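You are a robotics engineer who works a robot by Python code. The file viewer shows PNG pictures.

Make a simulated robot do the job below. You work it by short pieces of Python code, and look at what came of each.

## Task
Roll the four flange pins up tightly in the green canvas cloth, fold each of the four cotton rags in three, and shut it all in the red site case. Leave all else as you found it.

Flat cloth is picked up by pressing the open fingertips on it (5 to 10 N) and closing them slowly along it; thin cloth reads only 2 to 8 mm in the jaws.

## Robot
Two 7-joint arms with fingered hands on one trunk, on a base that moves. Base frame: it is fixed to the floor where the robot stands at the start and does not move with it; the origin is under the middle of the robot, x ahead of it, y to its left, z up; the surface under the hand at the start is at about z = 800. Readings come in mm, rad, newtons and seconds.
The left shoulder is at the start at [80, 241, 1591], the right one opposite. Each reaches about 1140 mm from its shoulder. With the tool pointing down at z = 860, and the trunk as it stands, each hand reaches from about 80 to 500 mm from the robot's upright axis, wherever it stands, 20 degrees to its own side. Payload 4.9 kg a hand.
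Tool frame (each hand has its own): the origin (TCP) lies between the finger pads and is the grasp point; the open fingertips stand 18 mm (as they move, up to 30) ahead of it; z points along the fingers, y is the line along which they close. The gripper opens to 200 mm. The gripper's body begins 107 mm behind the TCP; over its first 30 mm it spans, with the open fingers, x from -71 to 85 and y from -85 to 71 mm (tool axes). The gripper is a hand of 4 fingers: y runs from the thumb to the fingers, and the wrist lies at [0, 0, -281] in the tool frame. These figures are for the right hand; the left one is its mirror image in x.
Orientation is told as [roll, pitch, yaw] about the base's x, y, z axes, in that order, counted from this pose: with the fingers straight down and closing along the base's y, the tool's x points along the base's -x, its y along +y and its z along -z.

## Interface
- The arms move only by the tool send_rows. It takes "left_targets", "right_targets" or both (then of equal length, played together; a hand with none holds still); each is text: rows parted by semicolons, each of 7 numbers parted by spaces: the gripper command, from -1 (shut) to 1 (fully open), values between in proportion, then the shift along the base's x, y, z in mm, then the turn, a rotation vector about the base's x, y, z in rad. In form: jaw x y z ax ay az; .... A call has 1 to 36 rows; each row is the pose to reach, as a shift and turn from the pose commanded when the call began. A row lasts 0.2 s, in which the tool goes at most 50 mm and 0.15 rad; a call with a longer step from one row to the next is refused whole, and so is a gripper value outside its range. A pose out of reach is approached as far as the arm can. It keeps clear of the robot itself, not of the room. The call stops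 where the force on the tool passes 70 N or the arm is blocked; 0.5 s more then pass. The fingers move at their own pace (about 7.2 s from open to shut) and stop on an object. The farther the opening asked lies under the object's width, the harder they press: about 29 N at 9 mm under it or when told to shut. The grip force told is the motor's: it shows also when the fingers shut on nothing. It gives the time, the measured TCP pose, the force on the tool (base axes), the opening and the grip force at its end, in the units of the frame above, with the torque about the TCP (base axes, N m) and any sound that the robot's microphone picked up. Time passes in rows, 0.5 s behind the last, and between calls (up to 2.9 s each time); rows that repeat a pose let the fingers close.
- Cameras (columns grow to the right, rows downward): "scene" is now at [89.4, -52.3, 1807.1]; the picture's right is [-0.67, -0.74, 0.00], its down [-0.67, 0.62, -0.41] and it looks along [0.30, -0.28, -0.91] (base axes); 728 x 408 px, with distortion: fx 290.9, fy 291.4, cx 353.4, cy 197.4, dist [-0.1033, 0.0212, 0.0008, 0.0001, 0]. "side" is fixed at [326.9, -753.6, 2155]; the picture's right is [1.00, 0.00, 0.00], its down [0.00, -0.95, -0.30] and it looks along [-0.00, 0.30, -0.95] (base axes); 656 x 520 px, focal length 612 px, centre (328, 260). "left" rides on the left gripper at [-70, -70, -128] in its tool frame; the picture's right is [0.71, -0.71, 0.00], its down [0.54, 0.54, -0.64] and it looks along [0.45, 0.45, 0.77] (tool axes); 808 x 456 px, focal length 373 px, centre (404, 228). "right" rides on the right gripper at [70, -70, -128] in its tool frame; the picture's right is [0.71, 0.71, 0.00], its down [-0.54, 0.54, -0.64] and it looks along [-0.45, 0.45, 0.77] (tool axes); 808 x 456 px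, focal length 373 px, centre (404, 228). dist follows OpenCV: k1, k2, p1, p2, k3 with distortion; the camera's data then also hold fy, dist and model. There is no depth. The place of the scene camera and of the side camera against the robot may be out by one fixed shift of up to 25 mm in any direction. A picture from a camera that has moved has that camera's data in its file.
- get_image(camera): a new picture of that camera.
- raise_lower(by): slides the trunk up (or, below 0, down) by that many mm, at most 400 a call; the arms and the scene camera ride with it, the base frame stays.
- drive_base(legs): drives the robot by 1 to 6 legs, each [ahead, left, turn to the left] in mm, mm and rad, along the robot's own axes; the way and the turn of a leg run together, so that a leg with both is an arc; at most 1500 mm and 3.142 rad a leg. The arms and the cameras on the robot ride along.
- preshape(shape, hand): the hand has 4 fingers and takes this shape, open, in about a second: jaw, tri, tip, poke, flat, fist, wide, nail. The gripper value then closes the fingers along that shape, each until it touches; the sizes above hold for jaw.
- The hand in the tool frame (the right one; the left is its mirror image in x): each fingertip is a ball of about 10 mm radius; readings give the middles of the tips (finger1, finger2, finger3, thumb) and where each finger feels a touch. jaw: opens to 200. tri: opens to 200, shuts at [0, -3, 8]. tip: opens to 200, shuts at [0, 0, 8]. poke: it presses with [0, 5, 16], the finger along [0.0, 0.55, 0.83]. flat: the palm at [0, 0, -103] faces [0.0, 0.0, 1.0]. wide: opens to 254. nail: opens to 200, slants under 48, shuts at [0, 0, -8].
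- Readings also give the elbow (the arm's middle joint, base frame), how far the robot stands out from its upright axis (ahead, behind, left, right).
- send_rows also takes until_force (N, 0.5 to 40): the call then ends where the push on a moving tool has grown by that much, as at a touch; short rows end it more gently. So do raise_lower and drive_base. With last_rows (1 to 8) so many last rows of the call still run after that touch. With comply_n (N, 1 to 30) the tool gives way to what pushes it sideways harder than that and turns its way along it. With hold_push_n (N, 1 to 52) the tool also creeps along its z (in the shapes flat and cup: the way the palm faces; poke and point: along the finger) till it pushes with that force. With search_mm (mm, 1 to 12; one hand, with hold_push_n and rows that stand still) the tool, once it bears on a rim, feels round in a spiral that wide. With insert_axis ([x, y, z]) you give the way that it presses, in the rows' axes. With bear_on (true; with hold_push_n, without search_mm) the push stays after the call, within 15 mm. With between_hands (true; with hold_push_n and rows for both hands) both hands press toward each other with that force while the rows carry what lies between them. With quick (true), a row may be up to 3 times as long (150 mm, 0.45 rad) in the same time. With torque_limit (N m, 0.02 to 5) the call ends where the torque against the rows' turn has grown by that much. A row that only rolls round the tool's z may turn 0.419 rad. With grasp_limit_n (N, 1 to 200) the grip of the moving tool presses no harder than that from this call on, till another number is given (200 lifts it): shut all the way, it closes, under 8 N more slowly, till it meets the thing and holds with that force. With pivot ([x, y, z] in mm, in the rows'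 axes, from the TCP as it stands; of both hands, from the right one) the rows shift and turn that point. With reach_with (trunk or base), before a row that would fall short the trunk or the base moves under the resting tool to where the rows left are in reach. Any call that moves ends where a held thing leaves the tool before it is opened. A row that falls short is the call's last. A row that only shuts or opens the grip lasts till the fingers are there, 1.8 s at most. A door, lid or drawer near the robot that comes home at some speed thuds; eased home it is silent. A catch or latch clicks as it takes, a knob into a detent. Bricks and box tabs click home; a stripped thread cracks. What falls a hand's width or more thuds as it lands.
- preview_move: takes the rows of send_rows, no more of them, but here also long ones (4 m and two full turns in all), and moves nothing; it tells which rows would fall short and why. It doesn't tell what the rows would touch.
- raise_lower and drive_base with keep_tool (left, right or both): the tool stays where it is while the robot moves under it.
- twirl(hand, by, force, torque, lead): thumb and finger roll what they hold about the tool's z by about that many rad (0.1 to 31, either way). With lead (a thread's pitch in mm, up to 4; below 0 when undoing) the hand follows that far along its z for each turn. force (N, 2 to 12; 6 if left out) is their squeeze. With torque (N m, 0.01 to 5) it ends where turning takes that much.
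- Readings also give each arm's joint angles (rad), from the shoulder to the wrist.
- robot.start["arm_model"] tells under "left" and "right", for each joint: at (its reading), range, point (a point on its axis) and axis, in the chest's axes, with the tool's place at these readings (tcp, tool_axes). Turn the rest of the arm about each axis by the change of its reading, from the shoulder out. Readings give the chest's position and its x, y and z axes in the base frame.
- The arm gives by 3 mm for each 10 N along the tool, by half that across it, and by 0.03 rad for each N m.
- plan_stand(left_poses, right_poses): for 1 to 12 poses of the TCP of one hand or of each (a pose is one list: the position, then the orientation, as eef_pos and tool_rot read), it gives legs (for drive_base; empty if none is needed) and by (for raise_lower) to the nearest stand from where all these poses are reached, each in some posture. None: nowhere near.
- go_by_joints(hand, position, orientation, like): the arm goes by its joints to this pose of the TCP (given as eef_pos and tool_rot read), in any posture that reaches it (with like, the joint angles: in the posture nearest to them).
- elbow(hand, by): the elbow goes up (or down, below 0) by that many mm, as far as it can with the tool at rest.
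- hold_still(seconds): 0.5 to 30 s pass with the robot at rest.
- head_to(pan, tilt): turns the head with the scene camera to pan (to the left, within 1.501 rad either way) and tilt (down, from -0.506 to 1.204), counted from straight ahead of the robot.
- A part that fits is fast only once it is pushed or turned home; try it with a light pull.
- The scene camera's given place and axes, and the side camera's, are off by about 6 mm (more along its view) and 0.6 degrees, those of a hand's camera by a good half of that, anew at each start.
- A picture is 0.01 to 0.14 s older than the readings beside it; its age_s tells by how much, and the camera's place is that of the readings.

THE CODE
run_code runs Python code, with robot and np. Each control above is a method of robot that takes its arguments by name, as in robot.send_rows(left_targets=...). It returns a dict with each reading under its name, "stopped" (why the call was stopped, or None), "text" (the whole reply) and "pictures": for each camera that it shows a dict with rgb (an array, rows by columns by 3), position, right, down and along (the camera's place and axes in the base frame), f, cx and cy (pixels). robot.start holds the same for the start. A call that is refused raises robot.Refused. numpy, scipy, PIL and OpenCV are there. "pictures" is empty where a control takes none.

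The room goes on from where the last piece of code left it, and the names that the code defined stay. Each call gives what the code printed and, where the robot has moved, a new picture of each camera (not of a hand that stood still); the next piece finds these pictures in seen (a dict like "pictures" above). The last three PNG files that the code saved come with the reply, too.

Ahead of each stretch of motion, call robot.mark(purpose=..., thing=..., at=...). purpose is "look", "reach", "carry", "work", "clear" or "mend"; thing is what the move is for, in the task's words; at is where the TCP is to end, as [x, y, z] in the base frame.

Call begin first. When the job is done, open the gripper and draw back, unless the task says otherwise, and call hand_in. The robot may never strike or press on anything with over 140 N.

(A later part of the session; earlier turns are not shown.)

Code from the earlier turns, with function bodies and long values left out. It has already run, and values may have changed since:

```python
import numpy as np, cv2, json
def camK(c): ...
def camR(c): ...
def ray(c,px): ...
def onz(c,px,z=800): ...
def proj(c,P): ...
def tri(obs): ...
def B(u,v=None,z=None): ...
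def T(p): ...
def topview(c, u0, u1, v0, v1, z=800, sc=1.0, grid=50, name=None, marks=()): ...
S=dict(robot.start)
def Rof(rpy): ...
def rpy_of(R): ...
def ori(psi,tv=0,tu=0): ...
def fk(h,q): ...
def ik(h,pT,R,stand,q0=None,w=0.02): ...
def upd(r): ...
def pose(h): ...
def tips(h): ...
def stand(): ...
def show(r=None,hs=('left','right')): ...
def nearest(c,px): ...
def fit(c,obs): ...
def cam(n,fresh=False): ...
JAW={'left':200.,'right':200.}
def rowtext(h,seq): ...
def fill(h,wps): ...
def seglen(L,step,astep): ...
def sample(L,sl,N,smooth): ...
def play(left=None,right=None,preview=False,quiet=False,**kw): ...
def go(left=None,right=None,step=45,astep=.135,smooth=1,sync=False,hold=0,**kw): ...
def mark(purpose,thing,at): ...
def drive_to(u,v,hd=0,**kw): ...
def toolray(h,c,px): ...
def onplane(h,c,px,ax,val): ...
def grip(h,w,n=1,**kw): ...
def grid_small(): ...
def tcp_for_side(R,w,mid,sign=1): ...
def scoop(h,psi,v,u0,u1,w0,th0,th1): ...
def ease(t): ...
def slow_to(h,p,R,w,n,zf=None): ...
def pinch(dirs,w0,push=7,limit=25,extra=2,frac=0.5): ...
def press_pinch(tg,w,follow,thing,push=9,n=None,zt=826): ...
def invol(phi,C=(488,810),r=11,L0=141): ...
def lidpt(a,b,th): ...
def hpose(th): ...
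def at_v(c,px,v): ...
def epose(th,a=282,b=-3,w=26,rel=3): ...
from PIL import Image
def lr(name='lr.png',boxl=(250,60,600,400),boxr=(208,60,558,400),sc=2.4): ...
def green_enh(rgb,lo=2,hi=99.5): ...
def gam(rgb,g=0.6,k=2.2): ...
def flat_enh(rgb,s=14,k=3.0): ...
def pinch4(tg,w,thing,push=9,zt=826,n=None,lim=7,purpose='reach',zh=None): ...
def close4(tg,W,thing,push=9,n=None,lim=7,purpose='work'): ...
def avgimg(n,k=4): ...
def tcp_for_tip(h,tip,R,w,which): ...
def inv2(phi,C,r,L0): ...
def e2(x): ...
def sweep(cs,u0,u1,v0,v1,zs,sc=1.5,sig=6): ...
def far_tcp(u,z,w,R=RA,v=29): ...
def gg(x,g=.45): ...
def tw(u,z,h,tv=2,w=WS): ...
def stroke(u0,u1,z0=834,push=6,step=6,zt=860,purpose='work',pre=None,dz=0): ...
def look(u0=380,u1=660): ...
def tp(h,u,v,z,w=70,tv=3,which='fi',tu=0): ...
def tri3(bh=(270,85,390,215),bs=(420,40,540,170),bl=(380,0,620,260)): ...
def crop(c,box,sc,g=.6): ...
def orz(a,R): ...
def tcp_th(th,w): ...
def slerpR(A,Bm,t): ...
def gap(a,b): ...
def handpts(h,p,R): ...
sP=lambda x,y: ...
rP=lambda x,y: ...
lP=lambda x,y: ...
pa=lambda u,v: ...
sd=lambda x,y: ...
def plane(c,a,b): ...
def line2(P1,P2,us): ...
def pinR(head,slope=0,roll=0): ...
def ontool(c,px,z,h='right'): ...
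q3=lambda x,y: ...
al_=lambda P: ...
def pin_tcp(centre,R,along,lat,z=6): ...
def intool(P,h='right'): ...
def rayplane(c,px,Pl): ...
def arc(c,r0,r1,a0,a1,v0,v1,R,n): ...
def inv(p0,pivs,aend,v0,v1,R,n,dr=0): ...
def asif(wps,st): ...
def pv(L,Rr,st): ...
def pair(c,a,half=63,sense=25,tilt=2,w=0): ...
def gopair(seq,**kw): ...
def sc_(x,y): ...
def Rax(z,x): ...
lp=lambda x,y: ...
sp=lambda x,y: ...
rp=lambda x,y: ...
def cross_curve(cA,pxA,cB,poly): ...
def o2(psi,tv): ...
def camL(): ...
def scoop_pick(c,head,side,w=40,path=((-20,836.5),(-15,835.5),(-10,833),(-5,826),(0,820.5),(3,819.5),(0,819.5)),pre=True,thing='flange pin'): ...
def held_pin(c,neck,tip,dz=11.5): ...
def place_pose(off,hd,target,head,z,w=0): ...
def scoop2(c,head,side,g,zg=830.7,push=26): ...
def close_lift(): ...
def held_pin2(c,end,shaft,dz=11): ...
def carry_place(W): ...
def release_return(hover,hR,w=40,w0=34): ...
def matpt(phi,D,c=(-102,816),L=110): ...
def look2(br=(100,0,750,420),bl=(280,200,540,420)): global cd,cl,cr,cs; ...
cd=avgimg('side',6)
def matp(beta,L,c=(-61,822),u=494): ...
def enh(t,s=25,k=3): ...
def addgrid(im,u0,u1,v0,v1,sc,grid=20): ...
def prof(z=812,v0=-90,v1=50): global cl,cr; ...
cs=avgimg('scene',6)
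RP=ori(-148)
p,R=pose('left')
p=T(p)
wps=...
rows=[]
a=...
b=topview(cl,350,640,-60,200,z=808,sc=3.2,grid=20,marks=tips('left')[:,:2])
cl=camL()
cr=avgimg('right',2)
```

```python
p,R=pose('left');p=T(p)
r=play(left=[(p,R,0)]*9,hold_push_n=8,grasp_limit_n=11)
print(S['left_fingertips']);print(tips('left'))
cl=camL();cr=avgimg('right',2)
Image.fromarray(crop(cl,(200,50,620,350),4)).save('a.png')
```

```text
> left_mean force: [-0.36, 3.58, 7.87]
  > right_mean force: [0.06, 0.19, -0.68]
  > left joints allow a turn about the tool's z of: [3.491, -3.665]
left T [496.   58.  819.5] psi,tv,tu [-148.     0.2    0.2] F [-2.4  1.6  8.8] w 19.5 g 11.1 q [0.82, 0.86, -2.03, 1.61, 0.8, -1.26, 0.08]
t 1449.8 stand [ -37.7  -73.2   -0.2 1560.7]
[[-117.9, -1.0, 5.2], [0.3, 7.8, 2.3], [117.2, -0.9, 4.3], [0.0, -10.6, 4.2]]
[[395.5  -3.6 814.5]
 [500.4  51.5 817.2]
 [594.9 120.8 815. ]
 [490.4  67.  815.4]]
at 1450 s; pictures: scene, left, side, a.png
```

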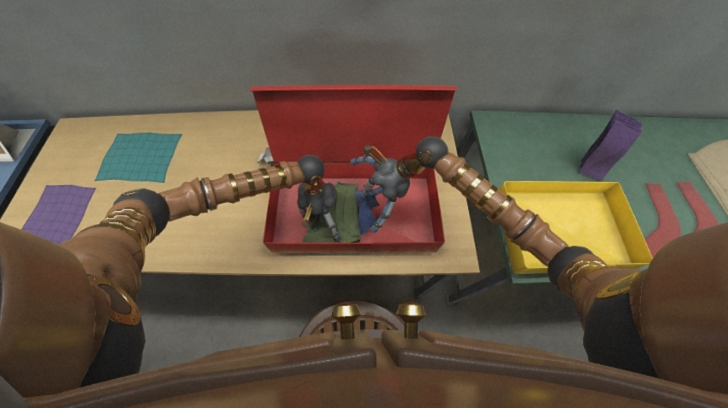

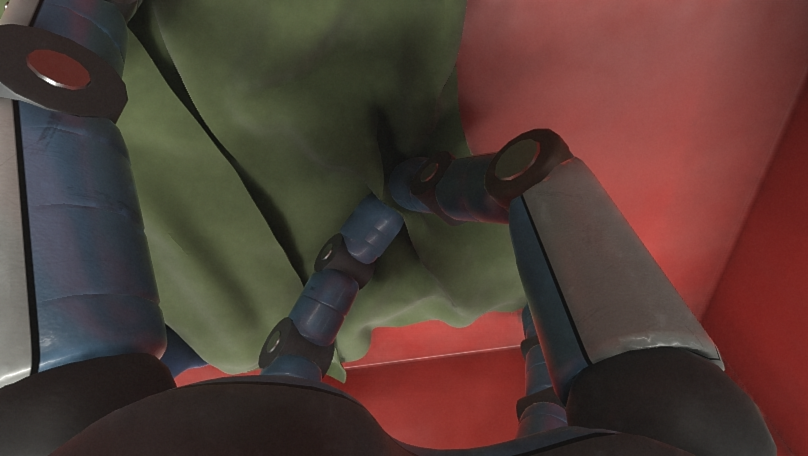

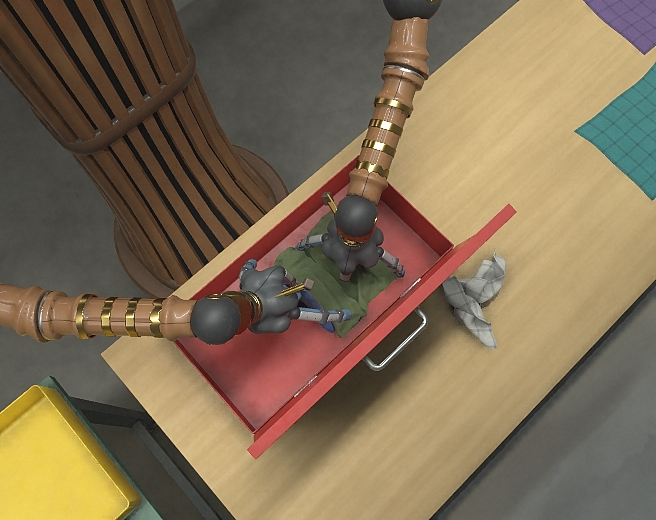

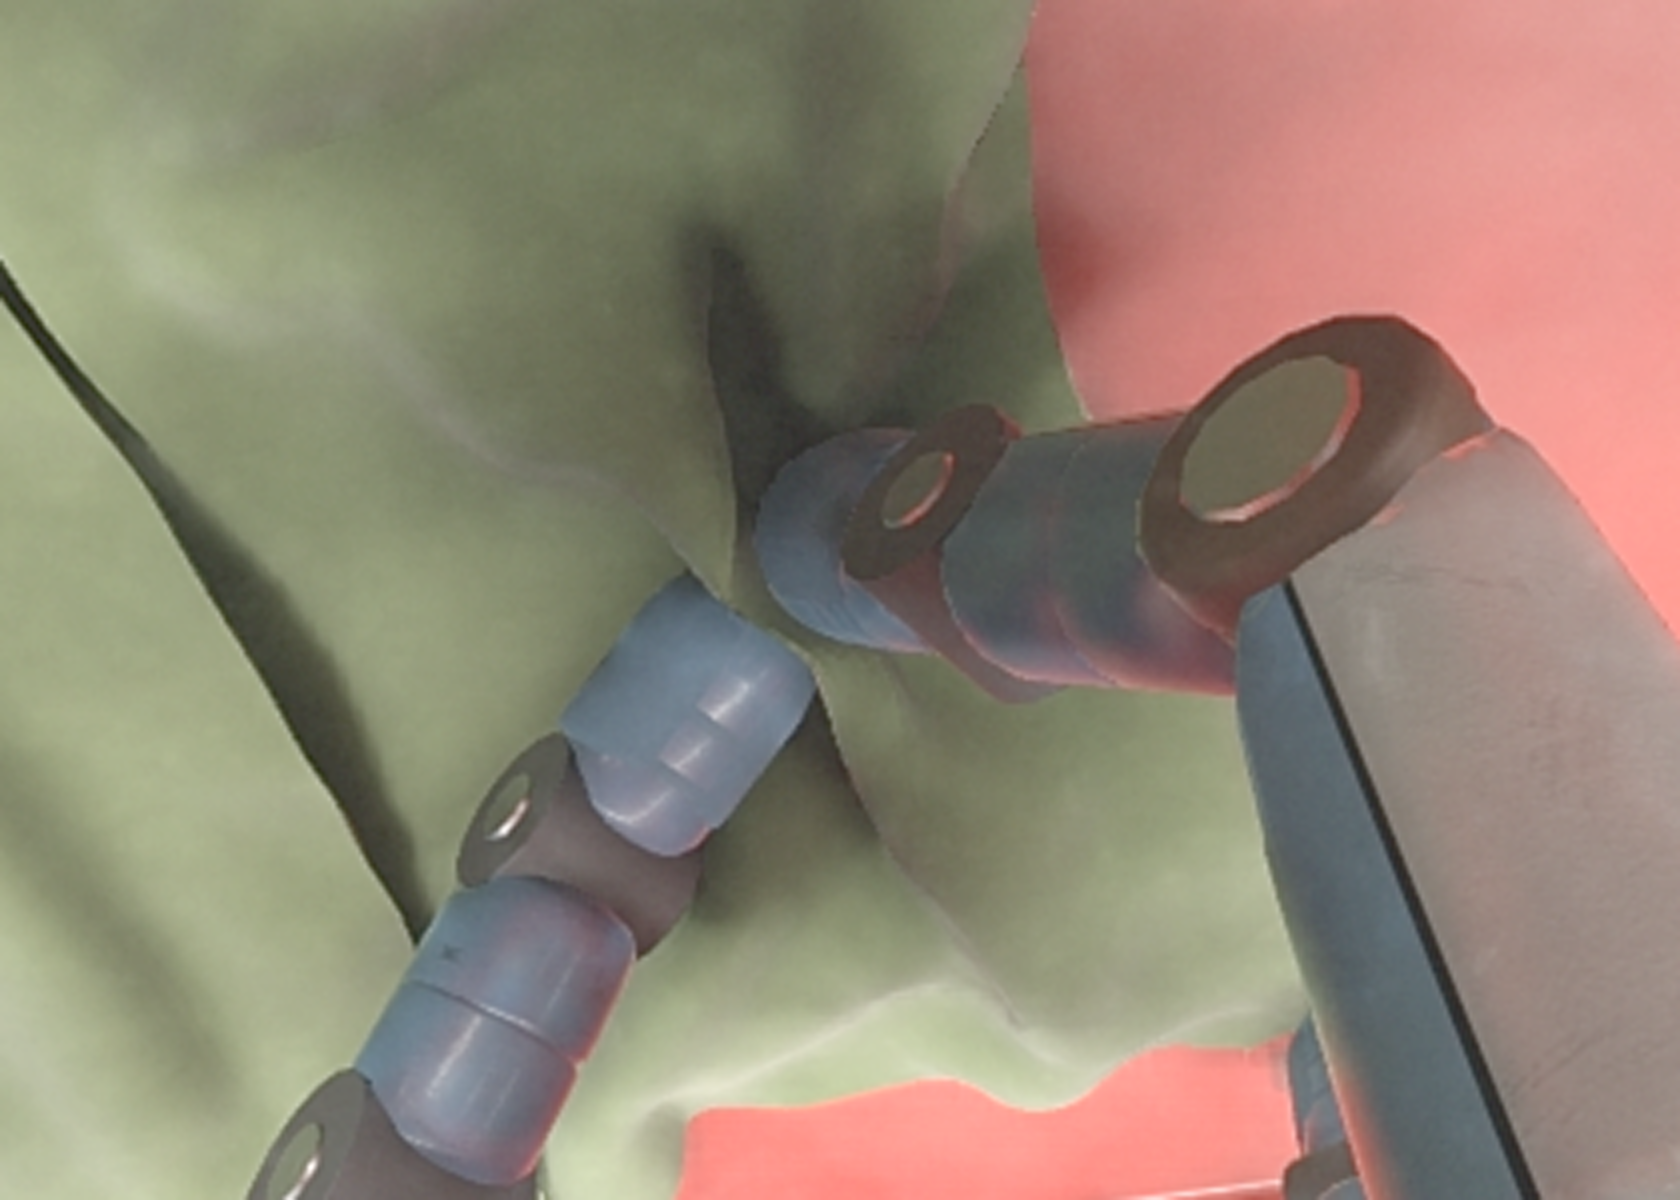

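```python
def pinch_off(h,R):
    t=np.array(S[h+'_fingertips'],float);m=(t[1]+t[3])/2
    return T(B(np.array([500.,0,900]))+R@m)-np.array([500.,0,900])
def ham(c,aw=78,am=78,dl=0,dr=0,tl=30,tr=35,ul=499,ur=497,Rr=22):
    w=np.radians(aw);m=np.radians(am);zc=808+Rr
    lw=58-c-Rr*w+dl;lm=c+200-Rr*m+dr
    pl=np.array([ul,c+Rr*np.sin(w)+lw*np.cos(w),zc-Rr*np.cos(w)+lw*np.sin(w)])
    pr=np.array([ur,c-Rr*np.sin(m)-lm*np.cos(m),zc-Rr*np.cos(m)+lm*np.sin(m)])
    RLh=ori(-152,0,-tl);RRh=ori(-160,0,tr)
    return (pl-pinch_off('left',RLh),RLh,0),(pr-pinch_off('right',RRh),RRh,0)
for c in (-102,-90,-75,-60,-45,-30,-15):
    a,b=ham(c);print(c,a[0].round(),b[0].round(),gap(a,b).round())
print(pinch_off('right',pose('right')[1])+T(pose('right')[0]))
seq=[ham(c) for c in (-45,-75,-102)]
gopair(seq,preview=True)
```

```text
-102 [500. -53. 956.] [ 495. -138.  905.] 59.0
-90 [500. -43. 944.] [ 495. -129.  917.] 60.0
-75 [500. -32. 930.] [ 495. -117.  931.] 62.0
-60 [500. -20. 915.] [ 495. -105.  946.] 64.0
-45 [500.  -8. 900.] [495. -93. 961.] 65.0
-30 [500.   4. 886.] [495. -81. 975.] 69.0
-15 [500.  16. 871.] [495. -70. 990.] 82.0
[496.1 -99.4 944. ]
every row is in reach
left fingertips at the last pose, as now bent (base frame): [[196.0, -359.0, 976.0], [301.0, -409.0, 955.0], [408.0, -445.0, 922.0], [305.0, -393.0, 945.0]]
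right fingertips at the last pose, as now bent (base frame): [[339.0, -510.0, 923.0], [237.0, -462.0, 886.0], [142.0, -396.0, 877.0], [242.0, -450.0, 899.0]]
at 1450 s; pictures: scene, side
```

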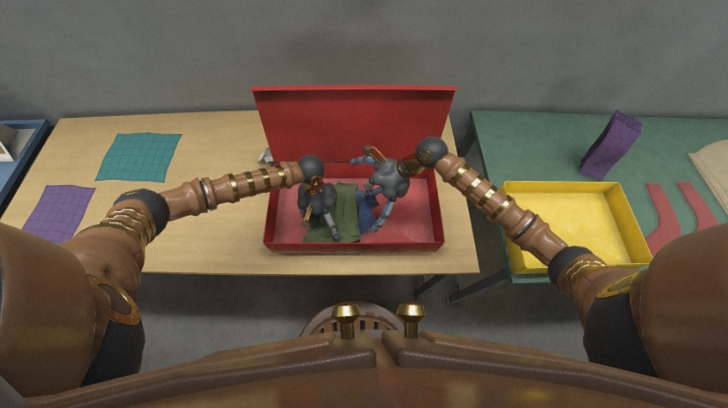

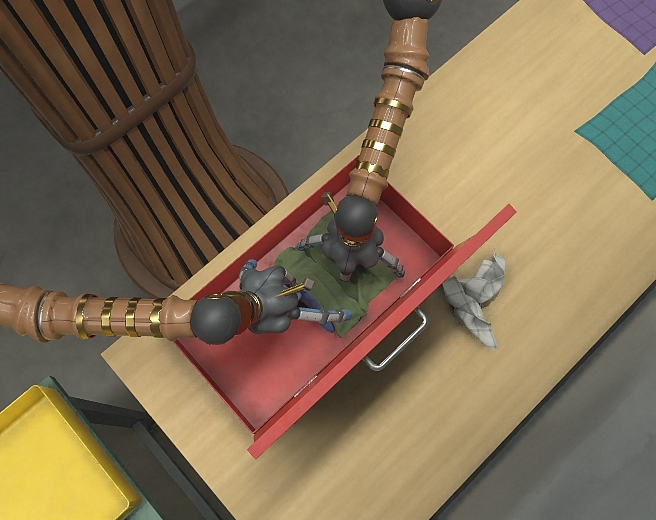

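```python
mark('work','green canvas cloth',[500,-32,930])
pr,Rr_=pose('right');pr=T(pr)
seq=[((np.array([496,57,830.]),ori(-148),0),(pr,Rr_,0)),
     ((np.array([497,51,848.]),ori(-149,0,-7),0),(pr,Rr_,0)),
     ((np.array([498,37,868.]),ori(-150,0,-17),0),(pr,Rr_,0)),
     ((np.array([499,14,888.]),ori(-151,0,-26),0),(pr,Rr_,0)),
     ham(-52),ham(-75)]
r=gopair(seq,step=10,astep=.1,grasp_limit_n=24)
print(S['left_fingertips'])
cl=camL();cr=avgimg('right',2)
Image.fromarray(crop(cr,(120,0,700,320),3)).save('a.png')
Image.fromarray(crop(cl,(50,0,600,400),2.6)).save('b.png')
```

```text
> left joints allow a turn about the tool's z of: [3.491, -3.665]
  > right joints allow a turn about the tool's z of: [2.443, -5.411]
left T [501.  -31.9 926.7] psi,tv,tu [-151.9   -0.3  -30. ] F [-0.7 -1.2 -3.7] w 17.0 g 23.7 q [1.02, 0.85, -1.95, 1.79, 1.11, -1.02, -0.23]
right T [ 494.4 -117.6  930.9] psi,tv,tu [-159.7   -0.1   34.8] F [1.3 0.3 0.2] w 0.0 g 23.8 q [1.2, 0.65, -1.88, 1.8, 1.08, -1.17, 1.87]
t 1453.7 stand [ -37.7  -73.2   -0.2 1560. ]
[[-116.2, 0.0, 5.9], [0.3, 7.8, 2.3], [116.3, 0.5, 5.5], [0.0, -10.0, 3.7]]
at 1454 s; pictures: scene, right, left, side, a.png, b.png
```

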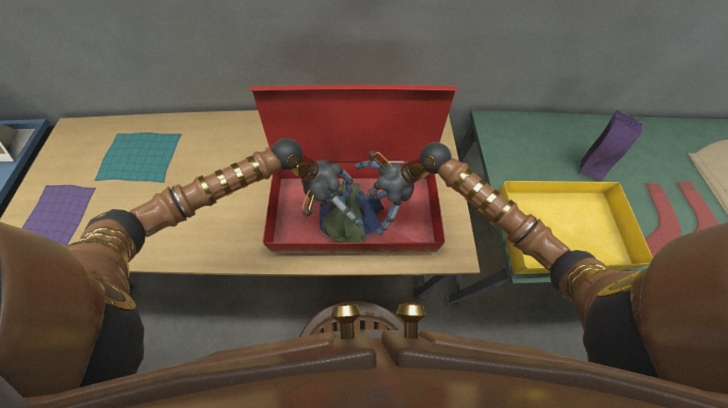

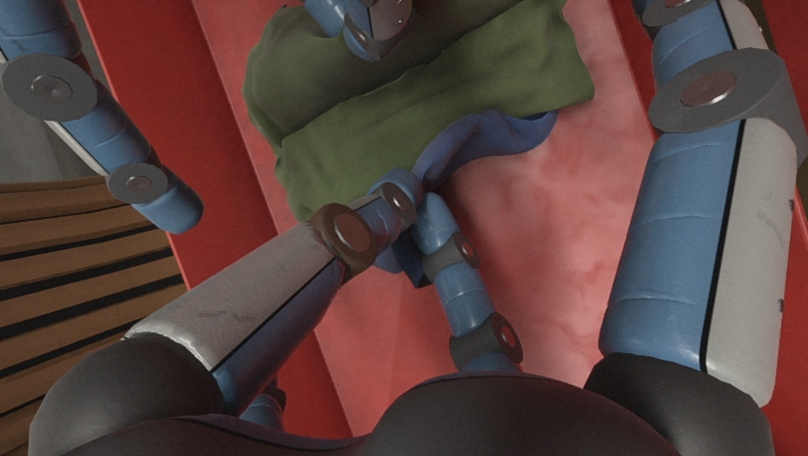

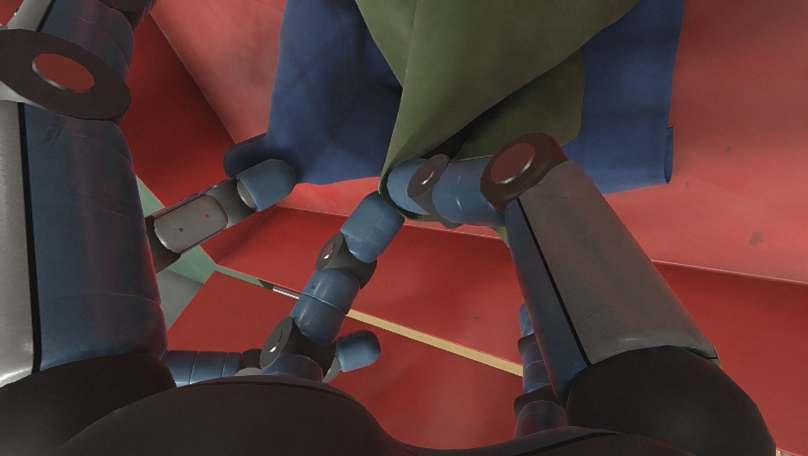

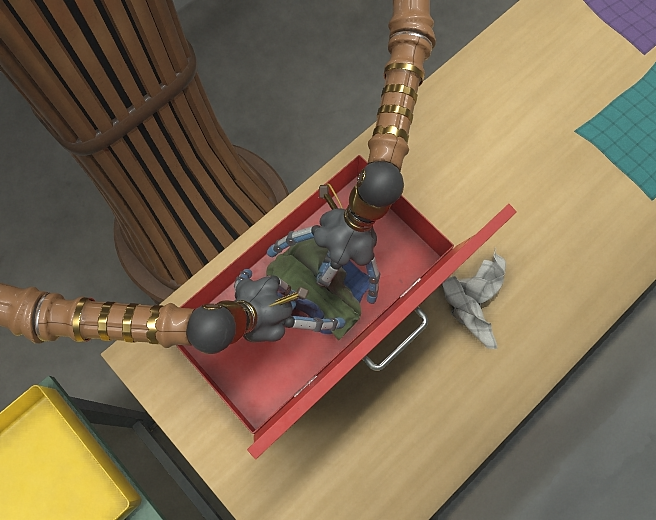

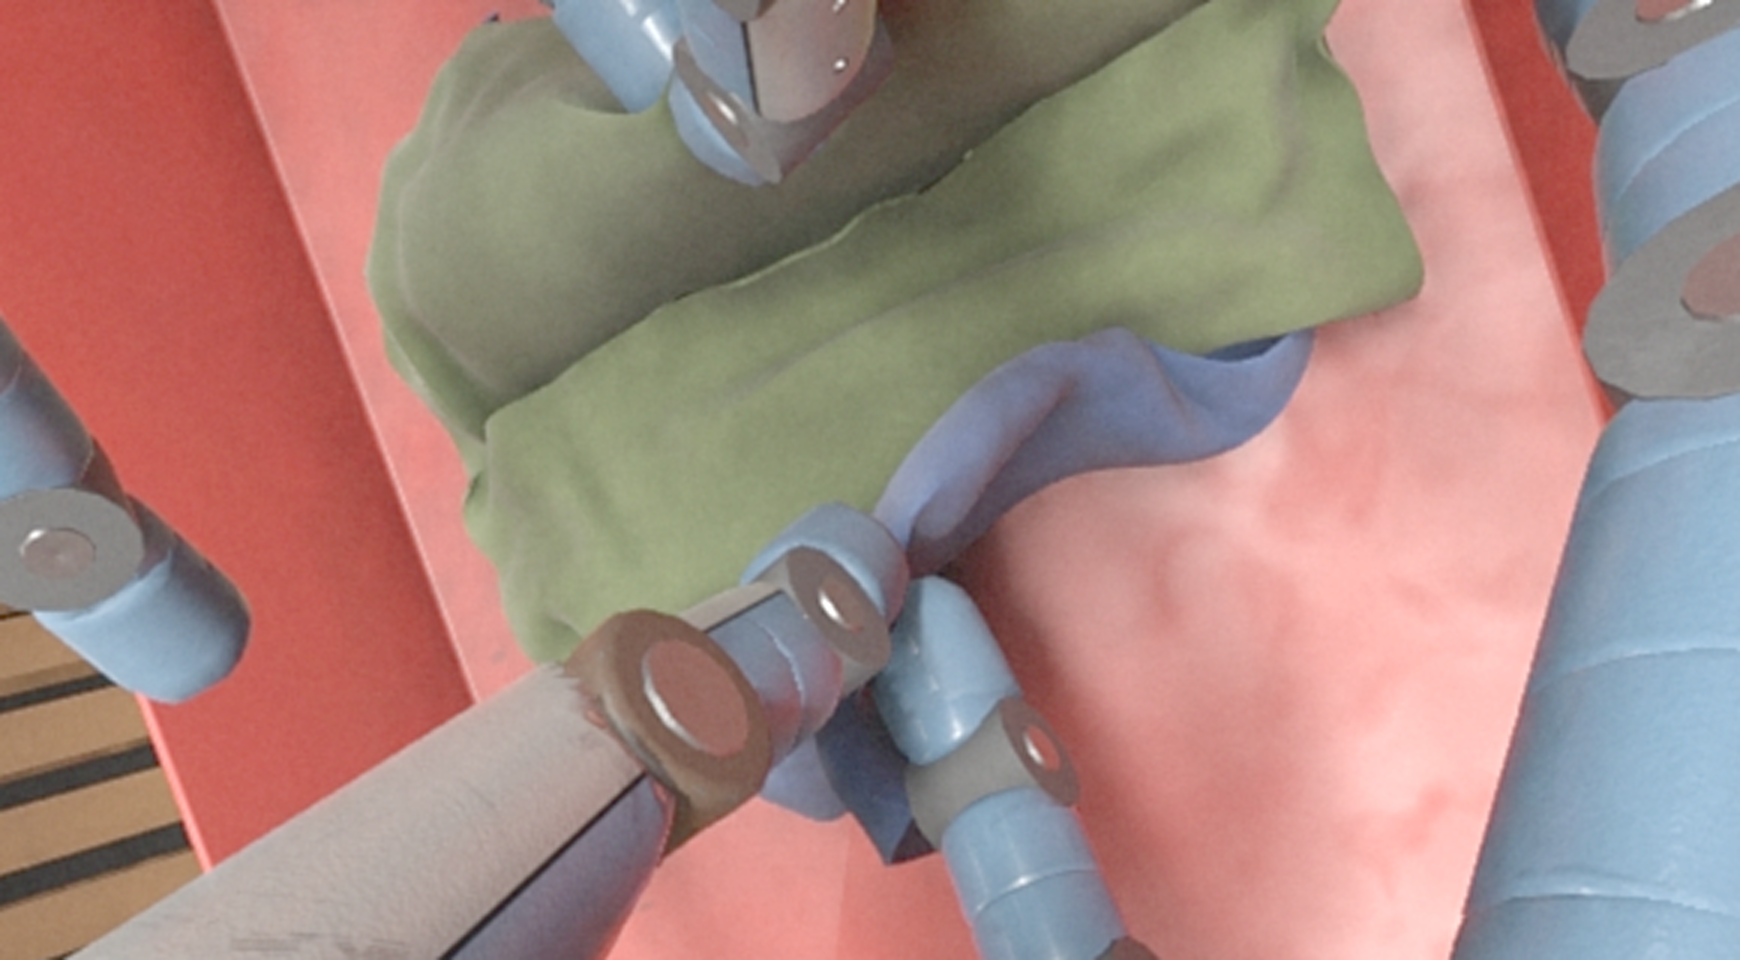

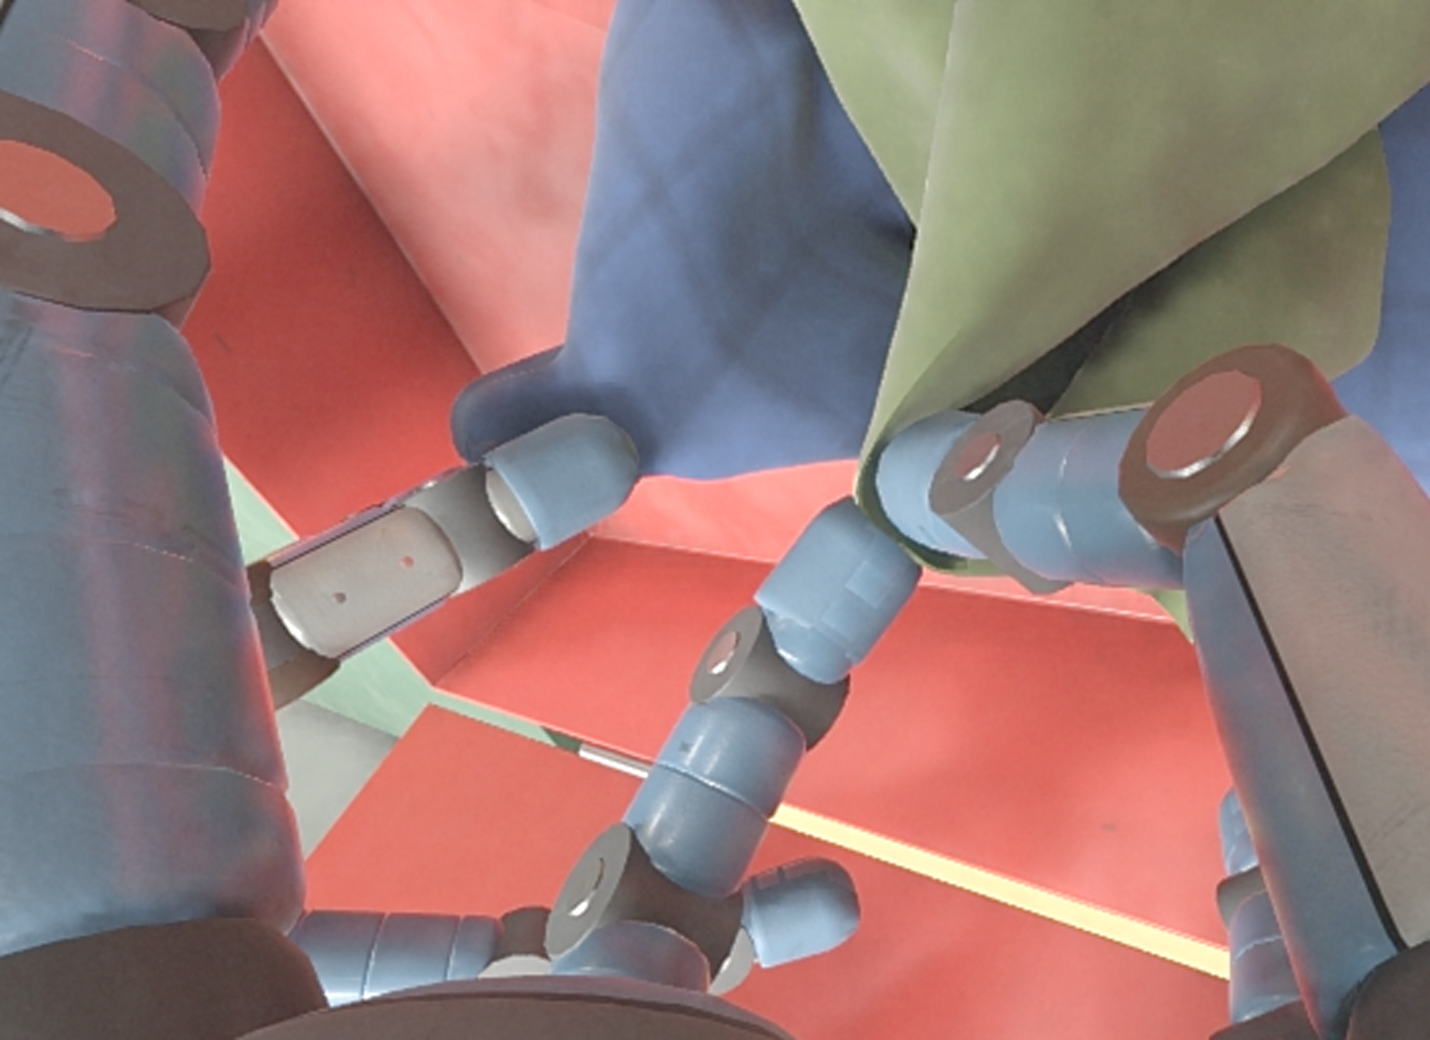

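```python
def tv2(z=825,v0=-170,v1=70,name='c.png'):
    global cr,cd,cs
    cr=avgimg('right',4);cd=avgimg('side',6);cs=avgimg('scene',6)
    ims=[gg(topview(c,360,640,v0,v1,z=z,sc=2.6,grid=20),.55) for c in (cr,cd,cs)]
    Image.fromarray(np.hstack(ims)).save(name)
    print(T(cr['position']).round())
tv2()
```

```text
[ 535. -117. 1088.]
at 1454 s; pictures: c.png
```

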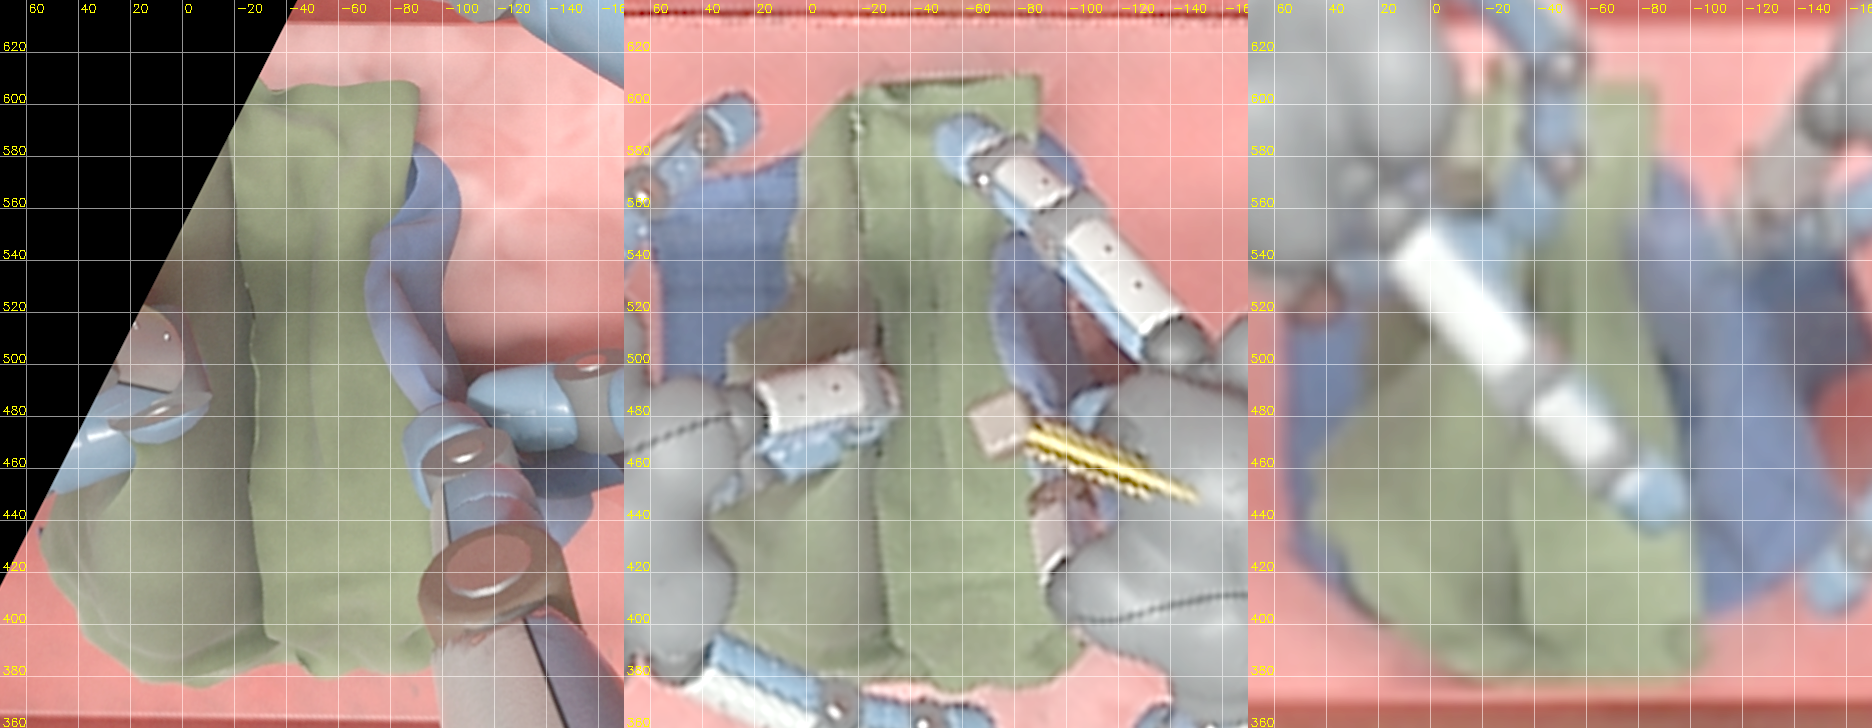

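```python
RLh=ori(-152,0,-30);RRh=ori(-160,0,35)
mark('work','green canvas cloth',[500,-46,954])
r=gopair([((np.array([500,-46,954.]),RLh,0),(np.array([495,-142,910.]),RRh,0))],step=8)
print(S['left_fingertips'])
tv2(z=835,v0=-190,v1=50)
Image.fromarray(crop(cr,(120,0,700,320),3)).save('a.png')
```

```text
> left joints allow a turn about the tool's z of: [3.491, -3.665]
  > right joints allow a turn about the tool's z of: [2.269, -5.061]
left T [499.1 -46.6 953.8] psi,tv,tu [-151.9   -0.3  -30. ] F [-1.  -1.2 -3. ] w 17.0 g 24.0 q [1.0, 0.86, -1.92, 1.85, 1.1, -1.06, -0.17]
right T [ 495.1 -141.9  910.5] psi,tv,tu [-159.7   -0.1   34.8] F [ 0.6  1.2 -0.6] w 0.0 g 24.2 q [1.24, 0.66, -1.91, 1.75, 1.11, -1.14, 1.8]
t 1455.7 stand [ -37.7  -73.2   -0.2 1560.4]
[[-116.2, 0.0, 5.9], [0.3, 7.8, 2.3], [116.3, 0.5, 5.5], [0.0, -10.0, 3.7]]
[ 536. -141. 1067.]
at 1457 s; pictures: scene, right, left, side, c.png, a.png
```

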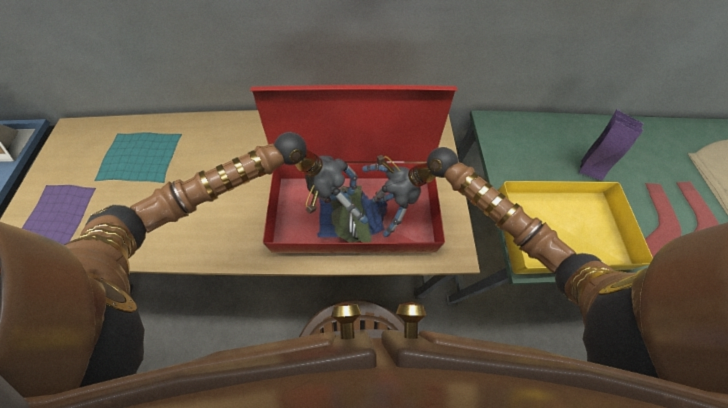

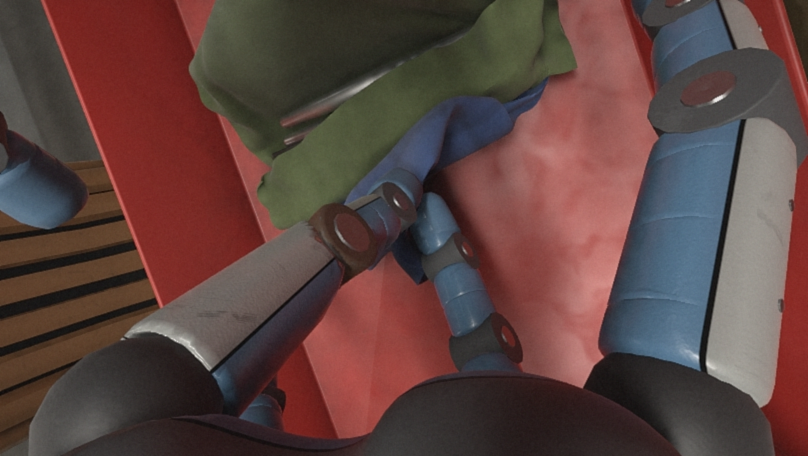

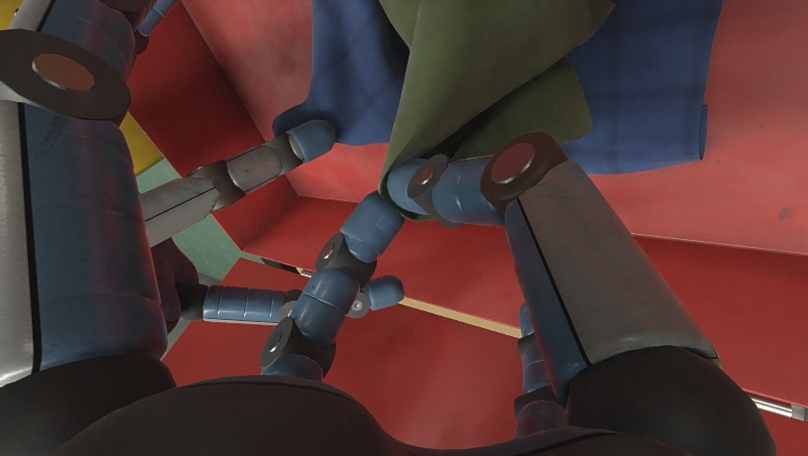

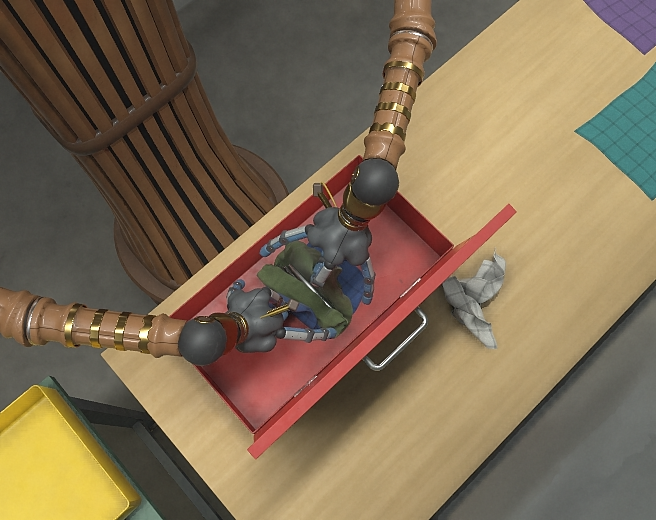

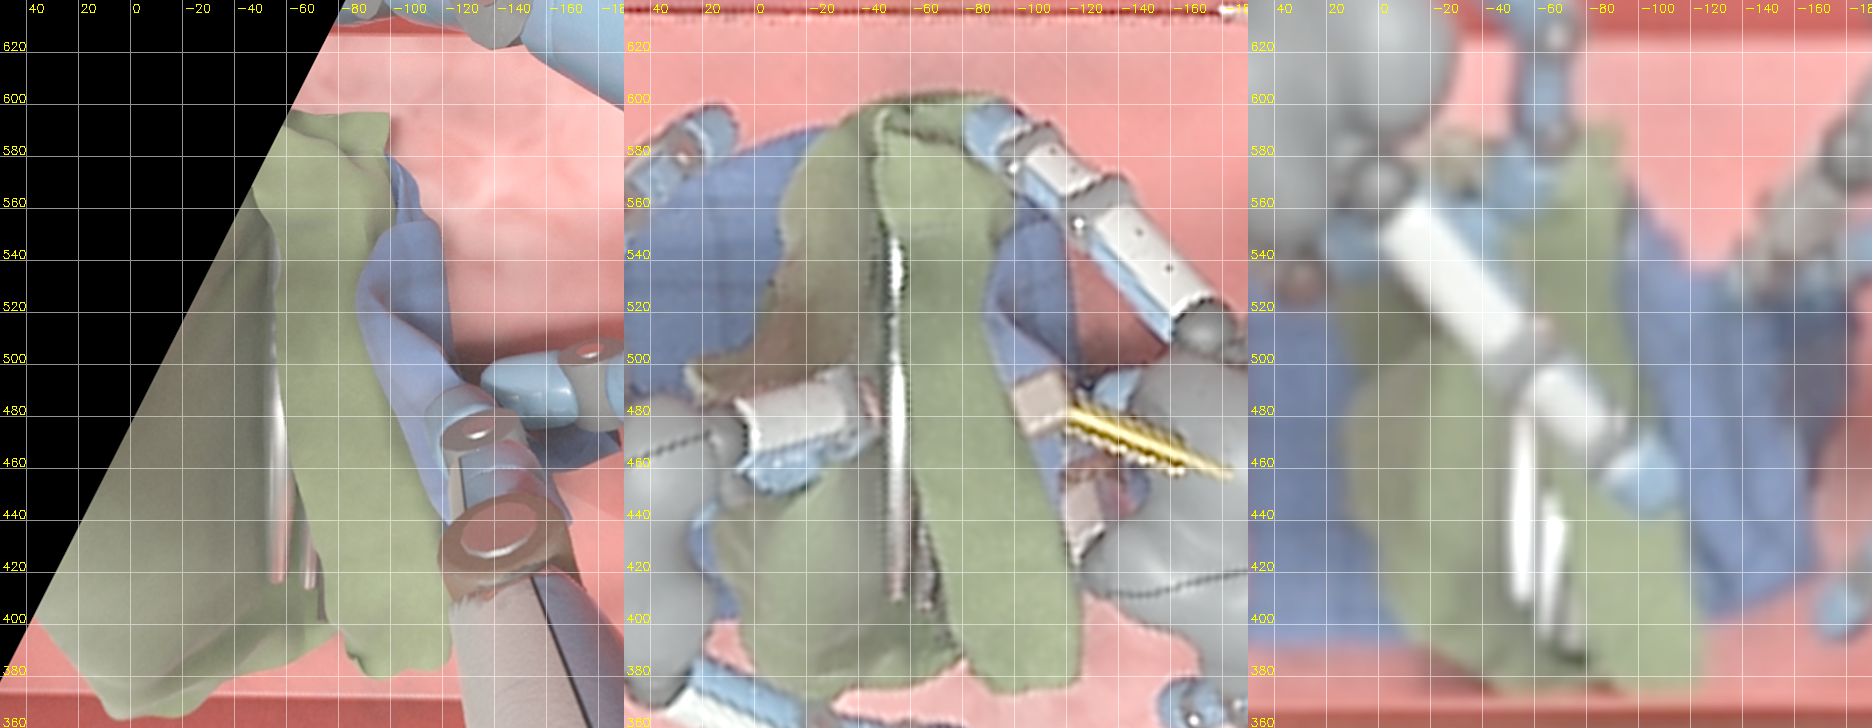

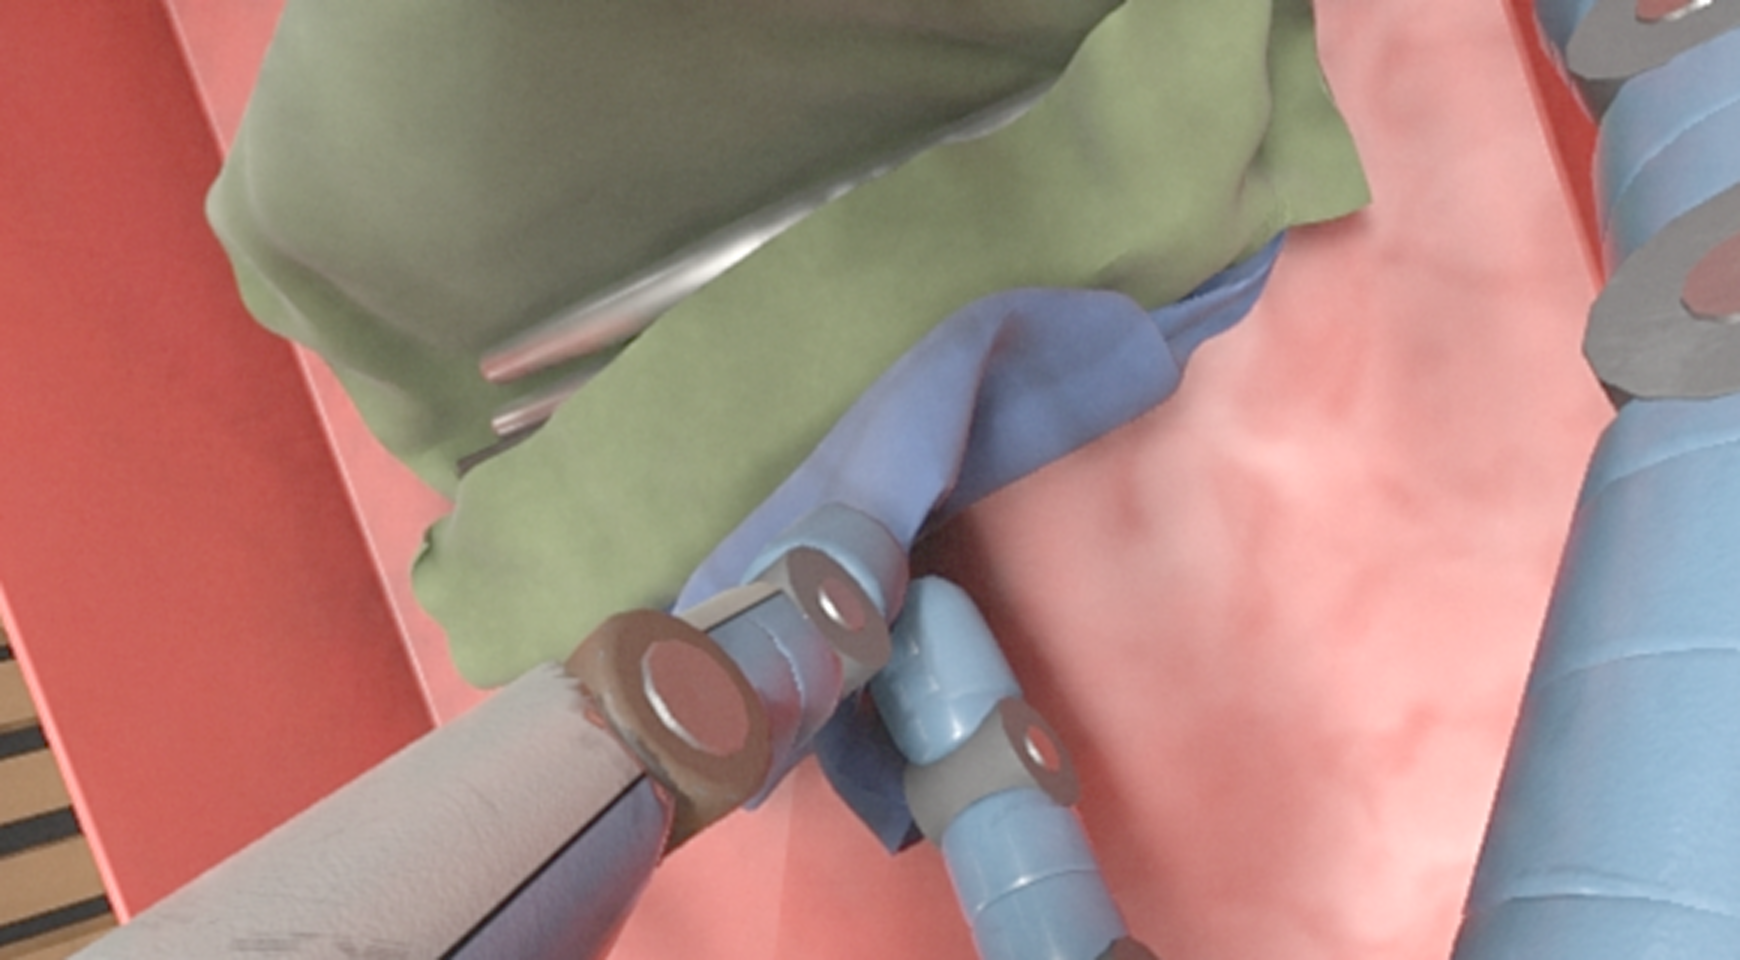

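```python
a,b=ham(-86,aw=82,dl=26,dr=17);print(a[0].round(),b[0].round(),gap(a,b))
mark('work','green canvas cloth',b[0])
r=gopair([(a,b)],step=7)
print(S['left_fingertips'])
tv2(z=840,v0=-190,v1=50)
Image.fromarray(crop(cr,(120,0,700,320),3)).save('a.png')
```

```text
[499. -44. 967.] [ 495. -129.  937.] 59.09979390413921
  > left joints allow a turn about the tool's z of: [3.491, -3.665]
  > right joints allow a turn about the tool's z of: [2.269, -5.061]
left T [499.9 -44.4 966.8] psi,tv,tu [-152.3    0.   -29.9] F [-1.9 -0.4 -4.3] w 16.8 g 24.0 q [1.0, 0.88, -1.91, 1.87, 1.12, -1.08, -0.16]
right T [ 495.2 -129.3  936.5] psi,tv,tu [-160.5    0.    35.3] F [ 0.6  0.2 -4.4] w 0.0 g 24.3 q [1.22, 0.66, -1.88, 1.8, 1.11, -1.18, 1.87]
t 1458.5 stand [ -37.7  -73.2   -0.2 1560.4]
[[-116.2, 0.0, 5.9], [0.3, 7.8, 2.3], [116.3, 0.5, 5.5], [0.0, -10.0, 3.7]]
[ 538. -130. 1093.]
at 1463 s; pictures: scene, right, left, side, c.png, a.png
```

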